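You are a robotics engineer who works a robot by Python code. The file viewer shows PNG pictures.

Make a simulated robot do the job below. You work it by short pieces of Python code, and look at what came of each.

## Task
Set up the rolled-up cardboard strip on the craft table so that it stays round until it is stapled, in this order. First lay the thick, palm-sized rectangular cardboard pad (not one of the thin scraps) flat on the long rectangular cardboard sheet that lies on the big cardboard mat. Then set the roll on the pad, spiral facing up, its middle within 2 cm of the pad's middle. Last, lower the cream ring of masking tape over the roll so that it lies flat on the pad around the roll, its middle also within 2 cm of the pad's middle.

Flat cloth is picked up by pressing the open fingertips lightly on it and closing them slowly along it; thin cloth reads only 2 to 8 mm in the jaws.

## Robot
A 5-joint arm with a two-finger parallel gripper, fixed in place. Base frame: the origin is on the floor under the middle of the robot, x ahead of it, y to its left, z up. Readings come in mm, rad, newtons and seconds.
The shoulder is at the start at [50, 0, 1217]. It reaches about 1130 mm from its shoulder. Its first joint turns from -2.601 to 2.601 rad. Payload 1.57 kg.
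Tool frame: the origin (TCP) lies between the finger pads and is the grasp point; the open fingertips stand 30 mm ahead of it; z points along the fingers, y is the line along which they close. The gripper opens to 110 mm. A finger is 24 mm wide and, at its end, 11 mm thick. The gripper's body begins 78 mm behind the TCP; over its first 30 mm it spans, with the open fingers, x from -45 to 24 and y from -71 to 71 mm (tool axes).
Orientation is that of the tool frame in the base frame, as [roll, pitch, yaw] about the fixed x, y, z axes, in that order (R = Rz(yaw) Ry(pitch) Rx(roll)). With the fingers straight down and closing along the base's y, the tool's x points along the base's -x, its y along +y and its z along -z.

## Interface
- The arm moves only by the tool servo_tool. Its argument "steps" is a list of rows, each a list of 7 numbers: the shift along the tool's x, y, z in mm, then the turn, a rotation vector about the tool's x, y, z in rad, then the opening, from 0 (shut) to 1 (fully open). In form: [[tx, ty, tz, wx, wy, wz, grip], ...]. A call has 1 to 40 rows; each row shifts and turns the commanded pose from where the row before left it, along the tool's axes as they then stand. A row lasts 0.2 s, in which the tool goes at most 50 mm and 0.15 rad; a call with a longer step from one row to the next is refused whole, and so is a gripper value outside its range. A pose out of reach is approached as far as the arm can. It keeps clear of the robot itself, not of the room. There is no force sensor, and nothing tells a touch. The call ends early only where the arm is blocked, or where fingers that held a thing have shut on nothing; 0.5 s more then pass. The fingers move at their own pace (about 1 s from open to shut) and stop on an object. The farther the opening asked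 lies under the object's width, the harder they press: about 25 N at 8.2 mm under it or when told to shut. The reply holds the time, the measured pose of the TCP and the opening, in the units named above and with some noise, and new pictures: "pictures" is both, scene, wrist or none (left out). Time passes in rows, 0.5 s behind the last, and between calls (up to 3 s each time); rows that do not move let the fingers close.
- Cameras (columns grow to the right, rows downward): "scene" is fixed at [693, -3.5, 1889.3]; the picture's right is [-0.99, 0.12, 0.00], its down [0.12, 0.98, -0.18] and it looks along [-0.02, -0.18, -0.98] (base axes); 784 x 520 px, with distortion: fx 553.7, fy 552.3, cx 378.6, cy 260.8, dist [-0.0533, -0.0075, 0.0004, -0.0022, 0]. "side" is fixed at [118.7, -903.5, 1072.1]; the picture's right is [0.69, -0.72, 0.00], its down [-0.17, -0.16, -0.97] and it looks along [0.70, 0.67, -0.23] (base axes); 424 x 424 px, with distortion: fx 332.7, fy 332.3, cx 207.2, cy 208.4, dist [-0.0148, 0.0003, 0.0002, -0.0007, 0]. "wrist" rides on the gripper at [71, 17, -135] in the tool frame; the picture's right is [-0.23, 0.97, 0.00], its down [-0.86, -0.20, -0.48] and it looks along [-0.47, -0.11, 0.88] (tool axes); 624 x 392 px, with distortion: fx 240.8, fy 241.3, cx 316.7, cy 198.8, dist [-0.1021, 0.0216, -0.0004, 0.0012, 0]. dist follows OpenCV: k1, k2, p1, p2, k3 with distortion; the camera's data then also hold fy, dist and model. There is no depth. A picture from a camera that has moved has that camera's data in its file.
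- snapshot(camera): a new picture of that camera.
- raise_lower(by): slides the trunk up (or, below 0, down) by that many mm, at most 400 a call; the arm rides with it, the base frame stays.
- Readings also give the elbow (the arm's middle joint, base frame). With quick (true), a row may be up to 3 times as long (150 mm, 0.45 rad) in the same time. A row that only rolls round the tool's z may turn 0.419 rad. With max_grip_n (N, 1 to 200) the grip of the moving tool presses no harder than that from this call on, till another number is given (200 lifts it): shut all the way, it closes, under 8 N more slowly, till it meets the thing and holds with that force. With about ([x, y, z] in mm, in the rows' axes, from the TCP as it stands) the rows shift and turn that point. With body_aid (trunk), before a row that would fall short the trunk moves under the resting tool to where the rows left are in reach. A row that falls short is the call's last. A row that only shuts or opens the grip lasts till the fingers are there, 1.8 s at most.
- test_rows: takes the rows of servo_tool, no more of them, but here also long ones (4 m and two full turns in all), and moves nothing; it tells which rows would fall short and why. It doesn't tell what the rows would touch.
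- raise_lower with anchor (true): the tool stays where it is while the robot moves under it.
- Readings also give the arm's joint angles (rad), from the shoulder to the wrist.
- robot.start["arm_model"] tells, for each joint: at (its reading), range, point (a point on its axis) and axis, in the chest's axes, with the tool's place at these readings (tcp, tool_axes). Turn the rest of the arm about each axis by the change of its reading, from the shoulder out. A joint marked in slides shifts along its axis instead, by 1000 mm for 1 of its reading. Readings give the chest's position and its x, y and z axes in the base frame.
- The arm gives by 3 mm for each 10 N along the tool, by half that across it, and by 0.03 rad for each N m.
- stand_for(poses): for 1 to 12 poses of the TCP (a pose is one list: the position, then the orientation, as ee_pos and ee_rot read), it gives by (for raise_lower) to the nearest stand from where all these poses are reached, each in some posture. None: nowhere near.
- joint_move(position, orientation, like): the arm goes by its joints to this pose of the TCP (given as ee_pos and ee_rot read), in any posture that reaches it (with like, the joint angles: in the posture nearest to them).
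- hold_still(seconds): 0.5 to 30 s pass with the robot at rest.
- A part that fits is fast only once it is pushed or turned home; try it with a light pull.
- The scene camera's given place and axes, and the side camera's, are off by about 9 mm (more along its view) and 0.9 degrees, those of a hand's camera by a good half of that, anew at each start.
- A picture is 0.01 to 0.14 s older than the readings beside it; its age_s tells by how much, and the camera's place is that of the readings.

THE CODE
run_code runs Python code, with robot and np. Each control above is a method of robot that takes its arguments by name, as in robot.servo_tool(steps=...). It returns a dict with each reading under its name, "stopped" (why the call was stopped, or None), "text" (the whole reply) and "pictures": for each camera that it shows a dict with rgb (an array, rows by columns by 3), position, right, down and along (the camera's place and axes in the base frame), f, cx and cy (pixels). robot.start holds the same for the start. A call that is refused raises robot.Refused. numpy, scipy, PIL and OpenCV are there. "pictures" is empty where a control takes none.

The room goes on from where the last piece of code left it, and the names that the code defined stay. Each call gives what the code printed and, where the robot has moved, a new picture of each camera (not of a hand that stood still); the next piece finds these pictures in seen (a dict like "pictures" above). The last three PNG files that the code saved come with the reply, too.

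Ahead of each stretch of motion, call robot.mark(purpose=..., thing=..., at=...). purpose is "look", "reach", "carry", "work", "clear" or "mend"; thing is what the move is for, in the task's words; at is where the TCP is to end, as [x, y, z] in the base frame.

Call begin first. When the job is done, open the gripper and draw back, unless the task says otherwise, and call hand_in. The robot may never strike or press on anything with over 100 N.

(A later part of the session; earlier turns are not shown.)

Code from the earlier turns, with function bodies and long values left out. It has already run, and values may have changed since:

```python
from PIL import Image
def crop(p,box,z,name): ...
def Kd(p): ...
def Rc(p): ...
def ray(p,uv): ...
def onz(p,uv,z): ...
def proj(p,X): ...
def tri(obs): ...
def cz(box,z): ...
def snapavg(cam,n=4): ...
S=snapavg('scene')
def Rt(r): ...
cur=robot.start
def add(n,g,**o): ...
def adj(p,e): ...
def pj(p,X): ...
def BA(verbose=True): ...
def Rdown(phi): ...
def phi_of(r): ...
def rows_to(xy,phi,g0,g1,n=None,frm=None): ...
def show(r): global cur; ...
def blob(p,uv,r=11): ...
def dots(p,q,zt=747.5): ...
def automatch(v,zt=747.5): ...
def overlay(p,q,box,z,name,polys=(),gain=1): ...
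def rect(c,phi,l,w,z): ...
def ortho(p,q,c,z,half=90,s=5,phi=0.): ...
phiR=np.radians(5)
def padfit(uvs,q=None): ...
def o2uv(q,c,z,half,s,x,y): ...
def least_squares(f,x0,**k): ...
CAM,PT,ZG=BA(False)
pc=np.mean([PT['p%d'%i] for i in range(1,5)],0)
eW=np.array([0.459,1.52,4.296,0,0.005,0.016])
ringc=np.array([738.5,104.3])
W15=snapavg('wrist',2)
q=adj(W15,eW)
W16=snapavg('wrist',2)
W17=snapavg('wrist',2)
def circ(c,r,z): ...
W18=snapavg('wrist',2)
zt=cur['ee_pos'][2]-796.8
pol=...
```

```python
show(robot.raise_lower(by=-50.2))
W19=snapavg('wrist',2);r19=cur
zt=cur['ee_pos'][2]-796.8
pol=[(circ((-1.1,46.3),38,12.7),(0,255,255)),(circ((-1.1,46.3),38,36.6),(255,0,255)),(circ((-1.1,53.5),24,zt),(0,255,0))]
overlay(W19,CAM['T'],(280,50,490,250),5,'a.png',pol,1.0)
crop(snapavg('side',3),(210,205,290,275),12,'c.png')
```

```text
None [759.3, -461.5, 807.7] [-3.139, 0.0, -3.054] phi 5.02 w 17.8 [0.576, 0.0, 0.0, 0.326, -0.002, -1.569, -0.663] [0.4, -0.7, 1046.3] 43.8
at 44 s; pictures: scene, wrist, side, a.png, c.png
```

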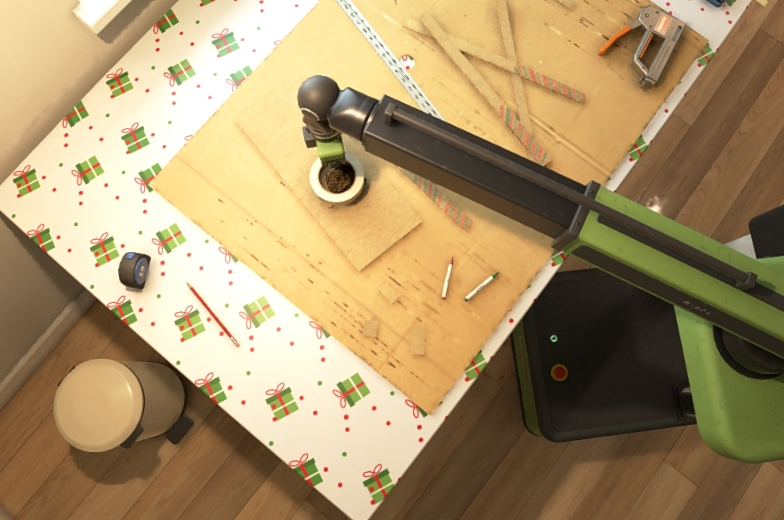

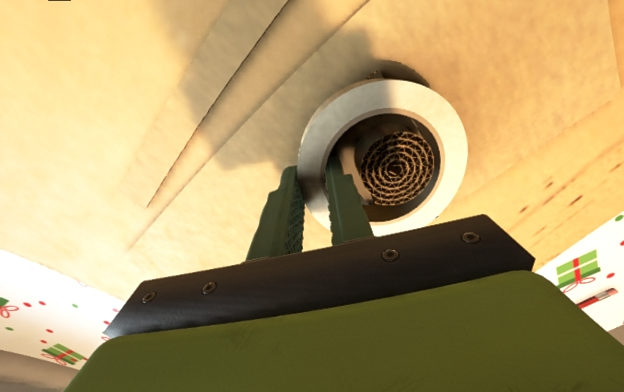

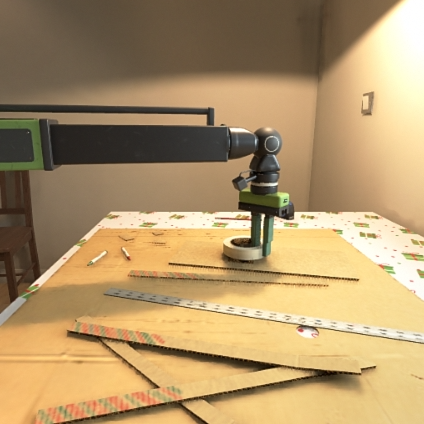

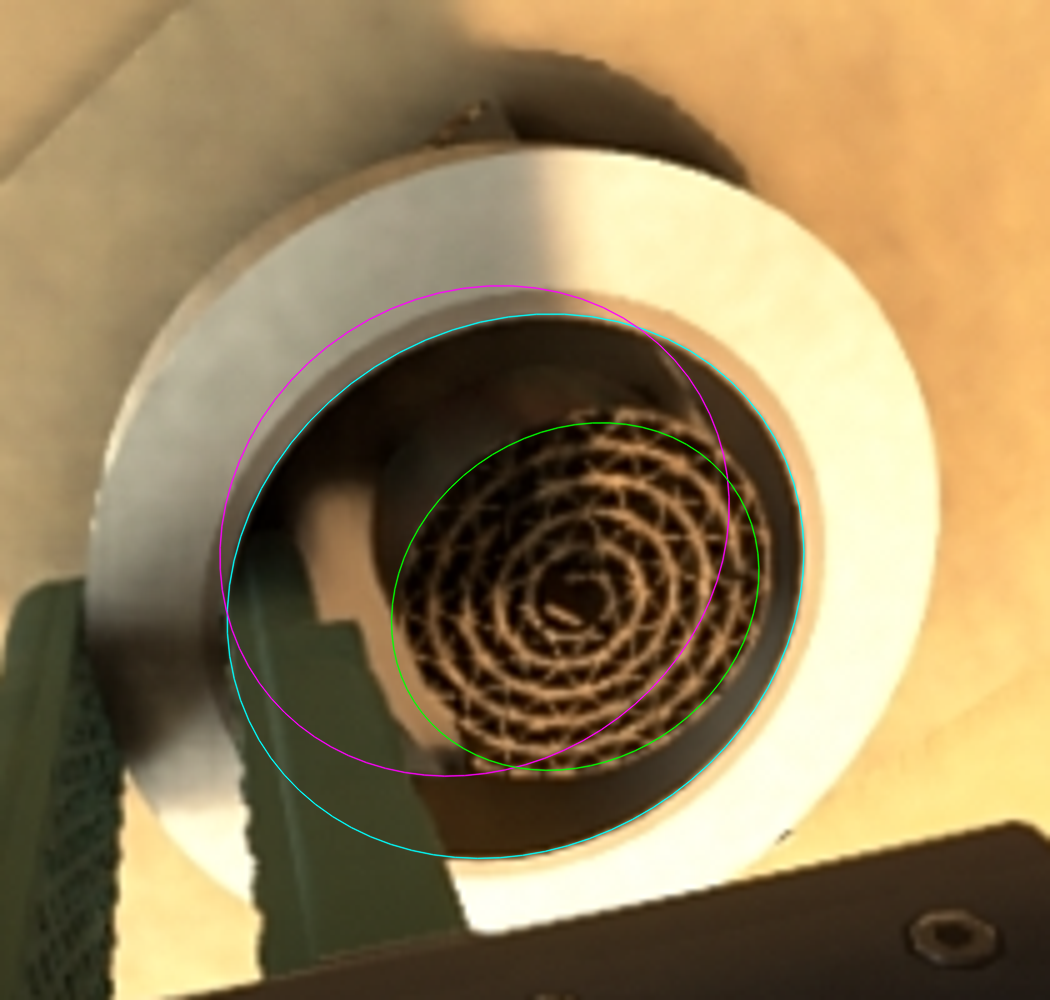

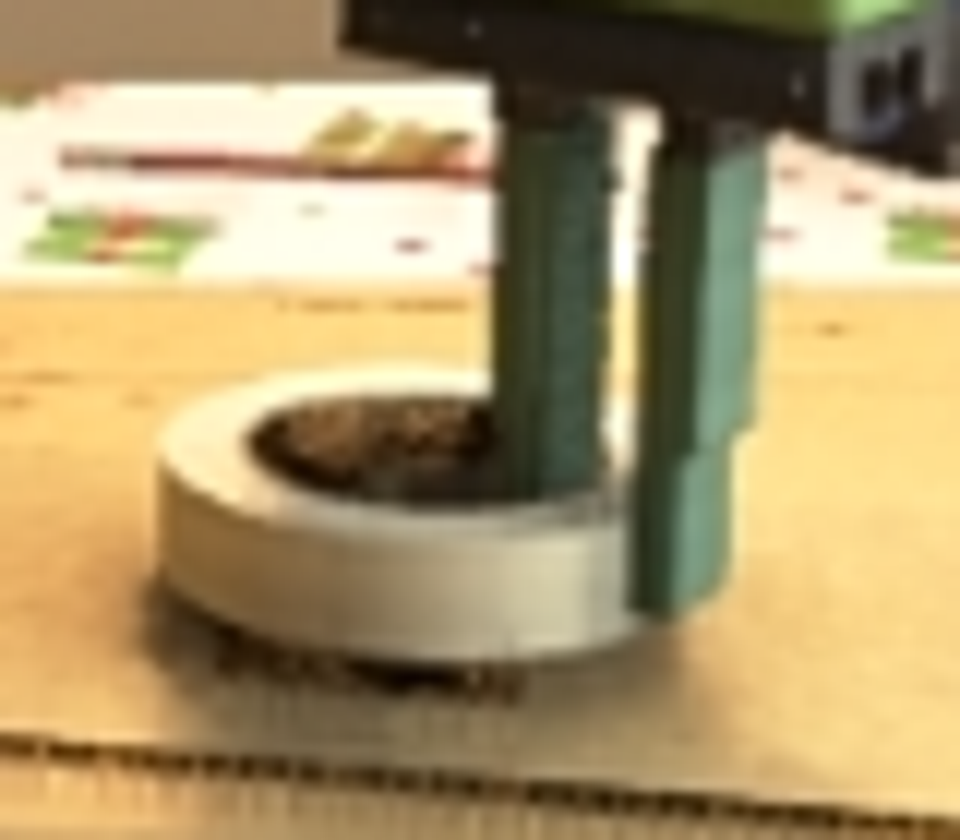

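```python
robot.mark(purpose='clear',thing='ring of masking tape',at=[759.3,-461.5,957.])
show(robot.servo_tool(steps=[[0,0,0,0,0,0,27/110]]))
W20=snapavg('wrist',1)
overlay(W20,CAM['T'],(280,50,490,250),4,'a.png',pol,1.0)
if cur['gripper_width']>24:
    show(robot.raise_lower(by=150))
W21=snapavg('wrist',3);q=adj(W21,eW);S21=snapavg('scene',3)
Image.fromarray(np.vstack([np.hstack([ortho(W21,q,pc,z,80,4),ortho(S21,CAM['S'],pc,z,80,4)]) for z in(793.2,769.3)])).save('b.png')
crop(snapavg('side',3),(210,215,280,275),14,'c.png')
```

```text
None [759.2, -461.6, 807.3] [-3.139, 0.0, -3.054] phi 5.02 w 27.0 [0.576, 0.0, 0.0, 0.326, 0.0, -1.569, -0.665] [0.3, -0.7, 1045.8] 44.4
None [759.4, -460.5, 957.3] [-3.139, 0.0, -3.054] phi 5.02 w 27.0 [0.576, 0.0, 0.0, 0.326, -0.002, -1.569, -0.663] [-0.0, 0.2, 1195.5] 46.6
at 47 s; pictures: scene, wrist, side, a.png, b.png, c.png
```

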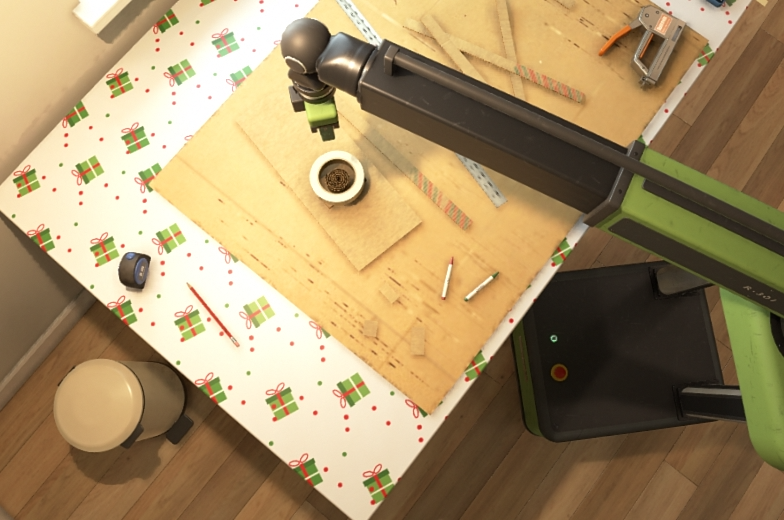

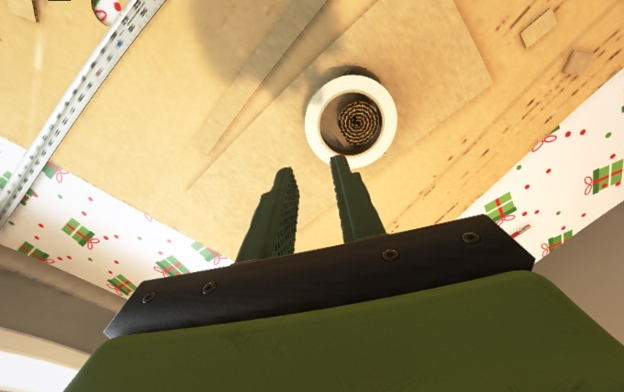

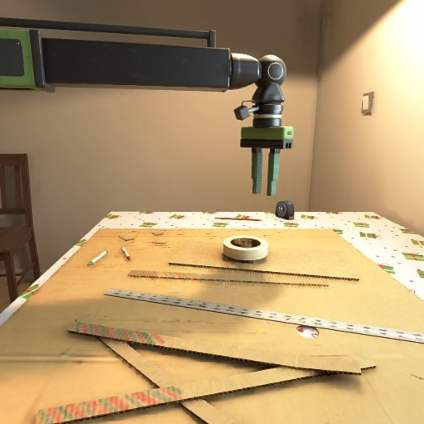

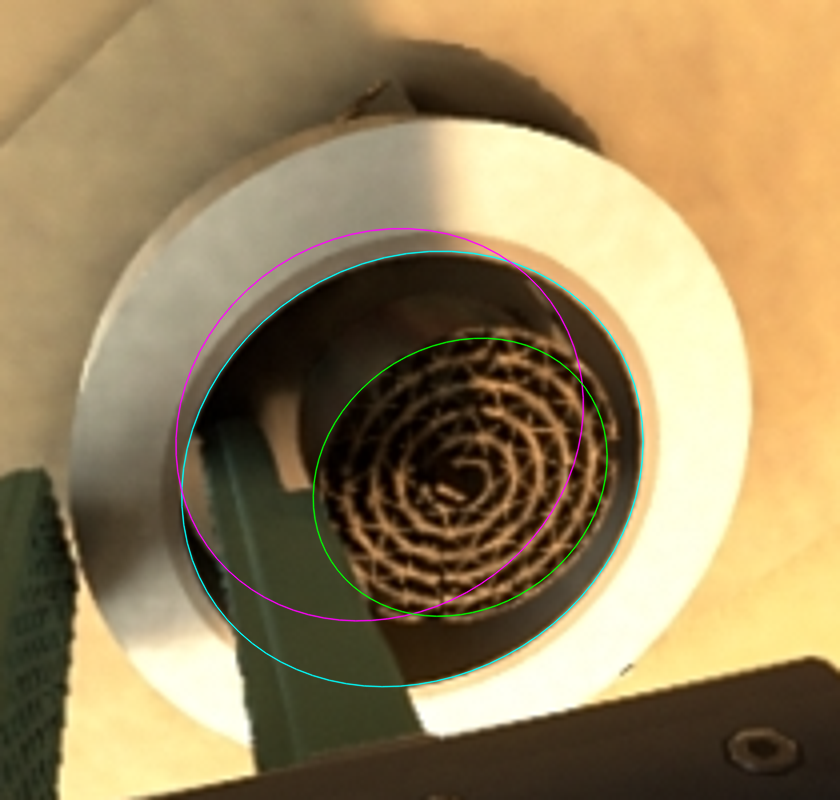

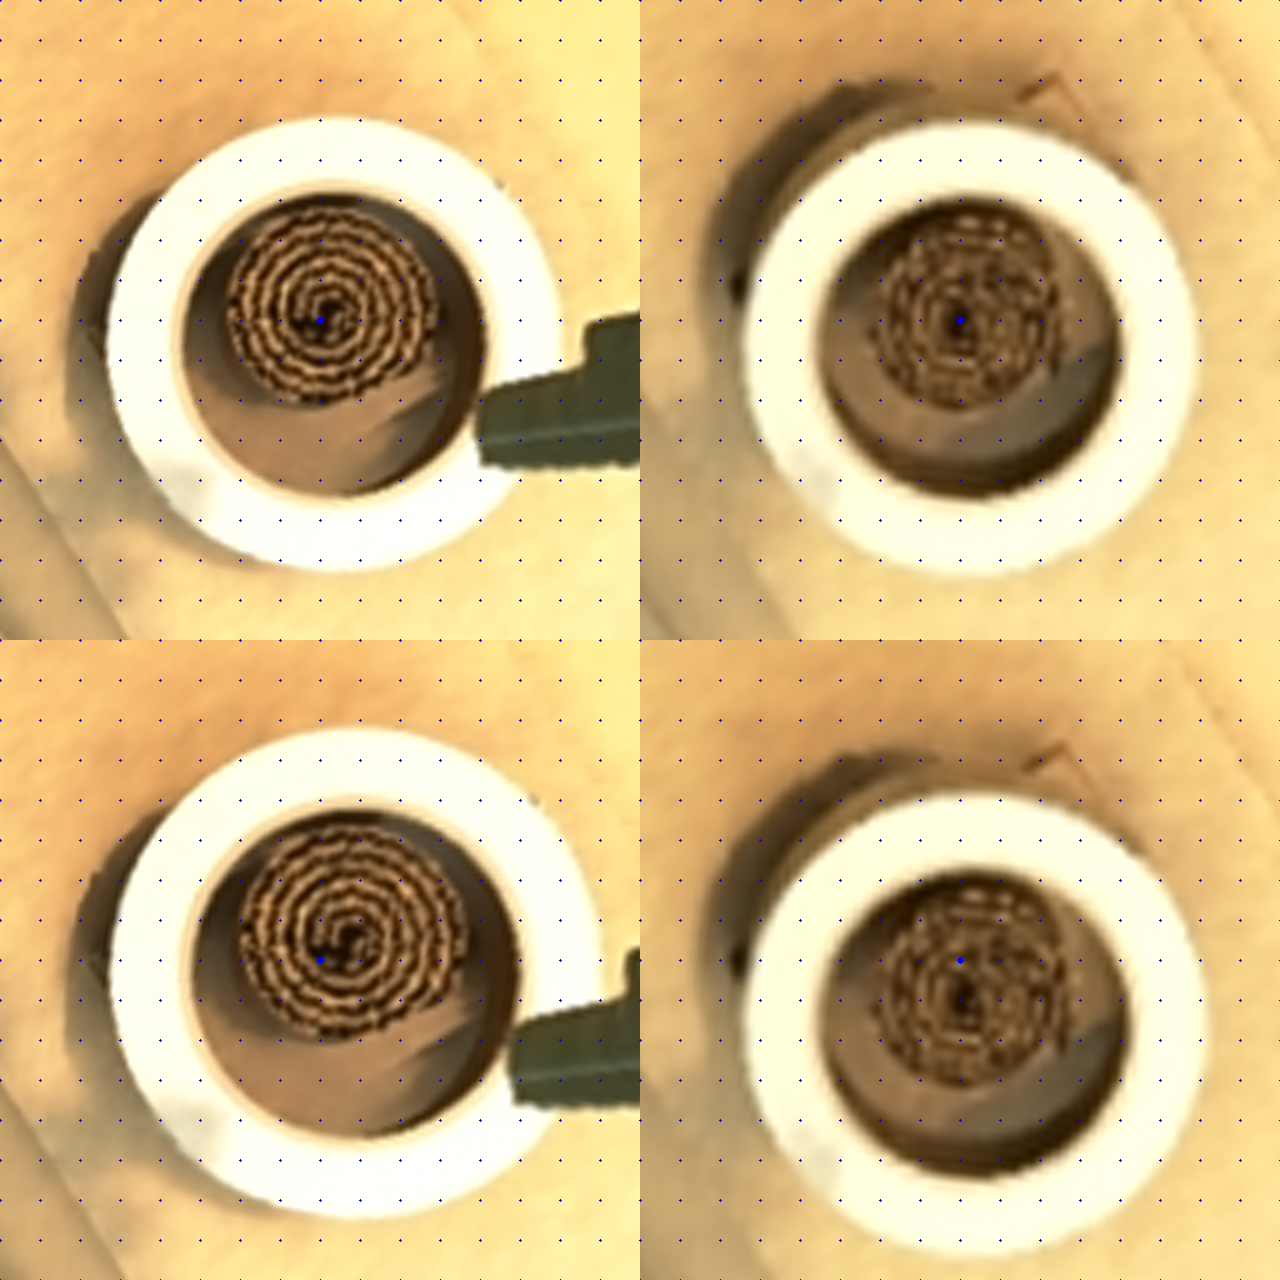

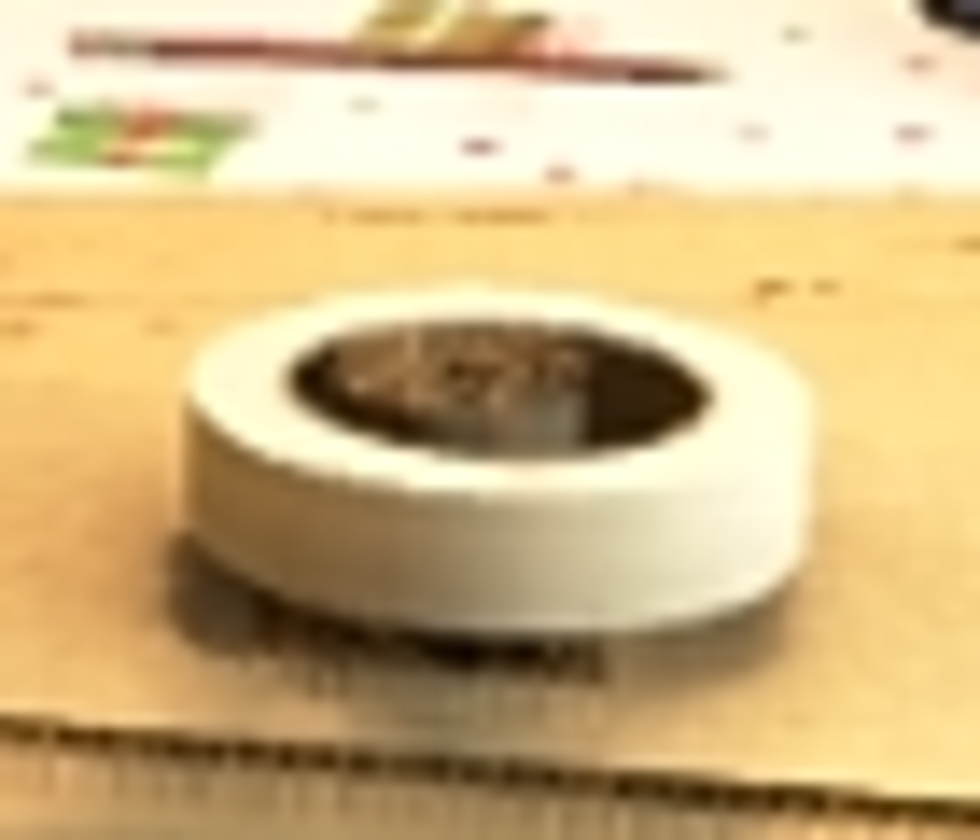

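```python
robot.mark(purpose='clear',thing='ring of masking tape',at=[660.,-460.,957.])
show(robot.servo_tool(steps=rows_to([660,-460],phiR,27,110,n=5)))
Sf=snapavg('scene',3)
Image.fromarray(ortho(Sf,CAM['S'],pc,793.2,80,4)).save('a.png')
Image.fromarray(np.clip(np.abs(Sf['rgb'].astype(float)-S['rgb'])*3,0,255).astype(np.uint8)).save('b.png')
```

```text
None [660.6, -460.1, 957.0] [-3.139, 0.003, -3.053] phi 5.08 w 109.6 [0.648, 0.0, 0.0, 0.244, 0.0, -1.566, -0.735] [-0.0, 0.2, 1195.3] 48.1
at 48 s; pictures: scene, wrist, side, a.png, b.png
```

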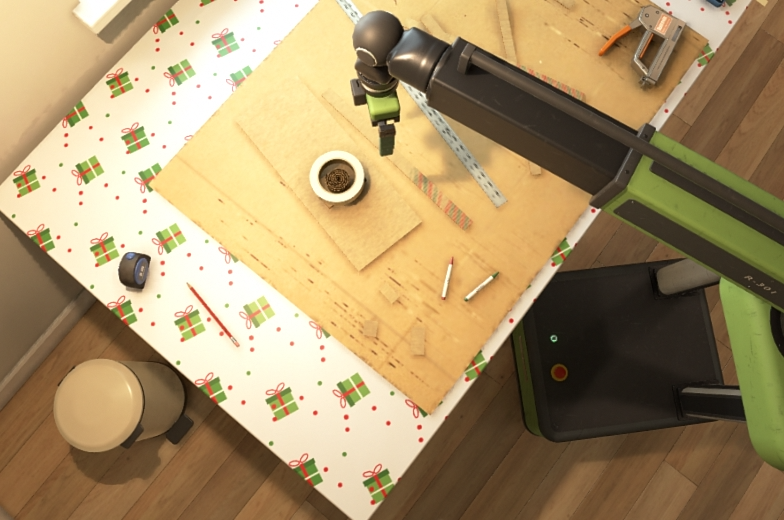

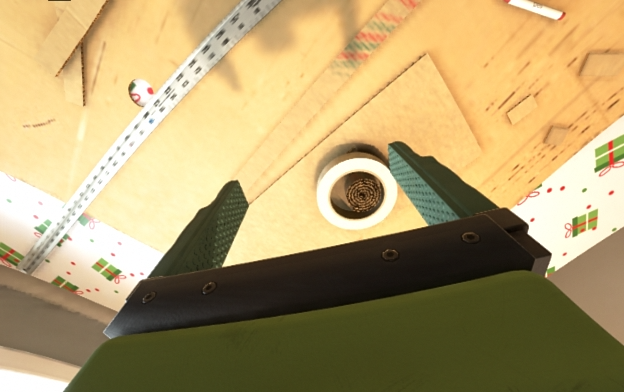

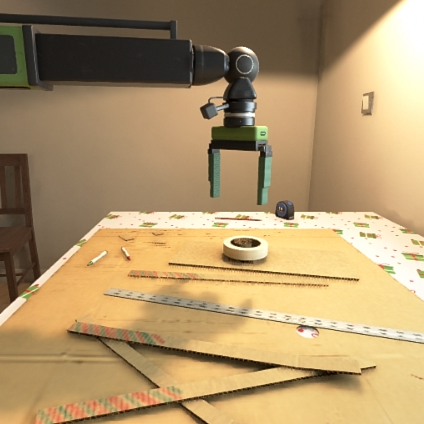

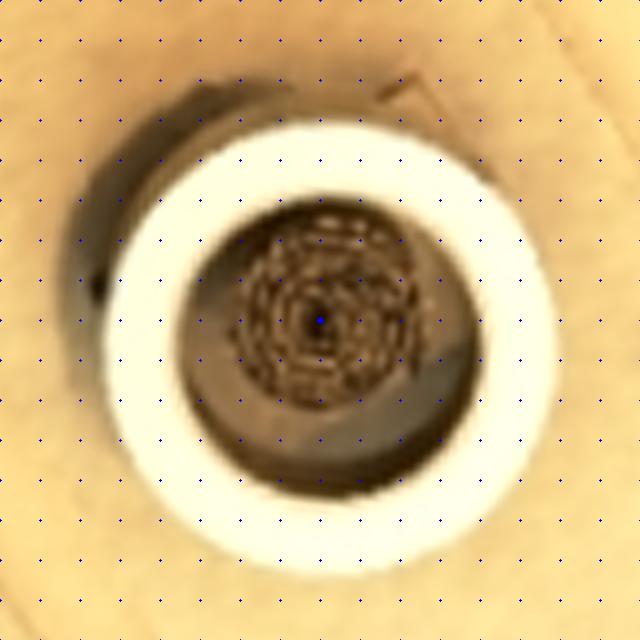

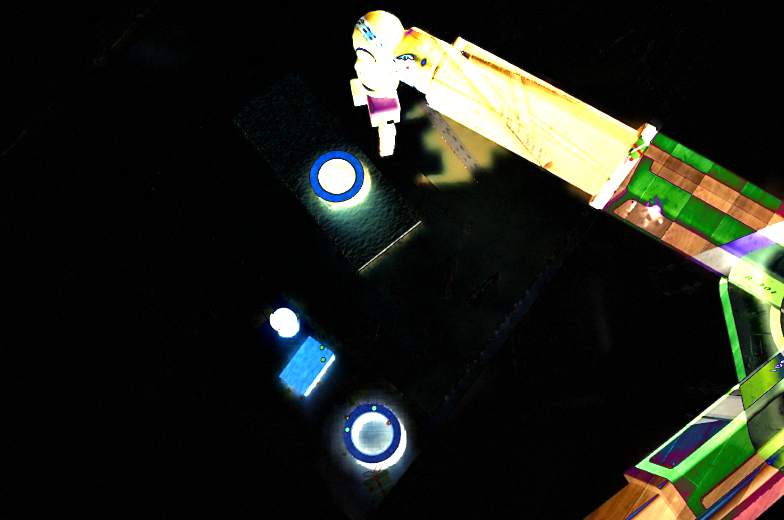

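Request:
hand_in()

```text
Handed in.
```

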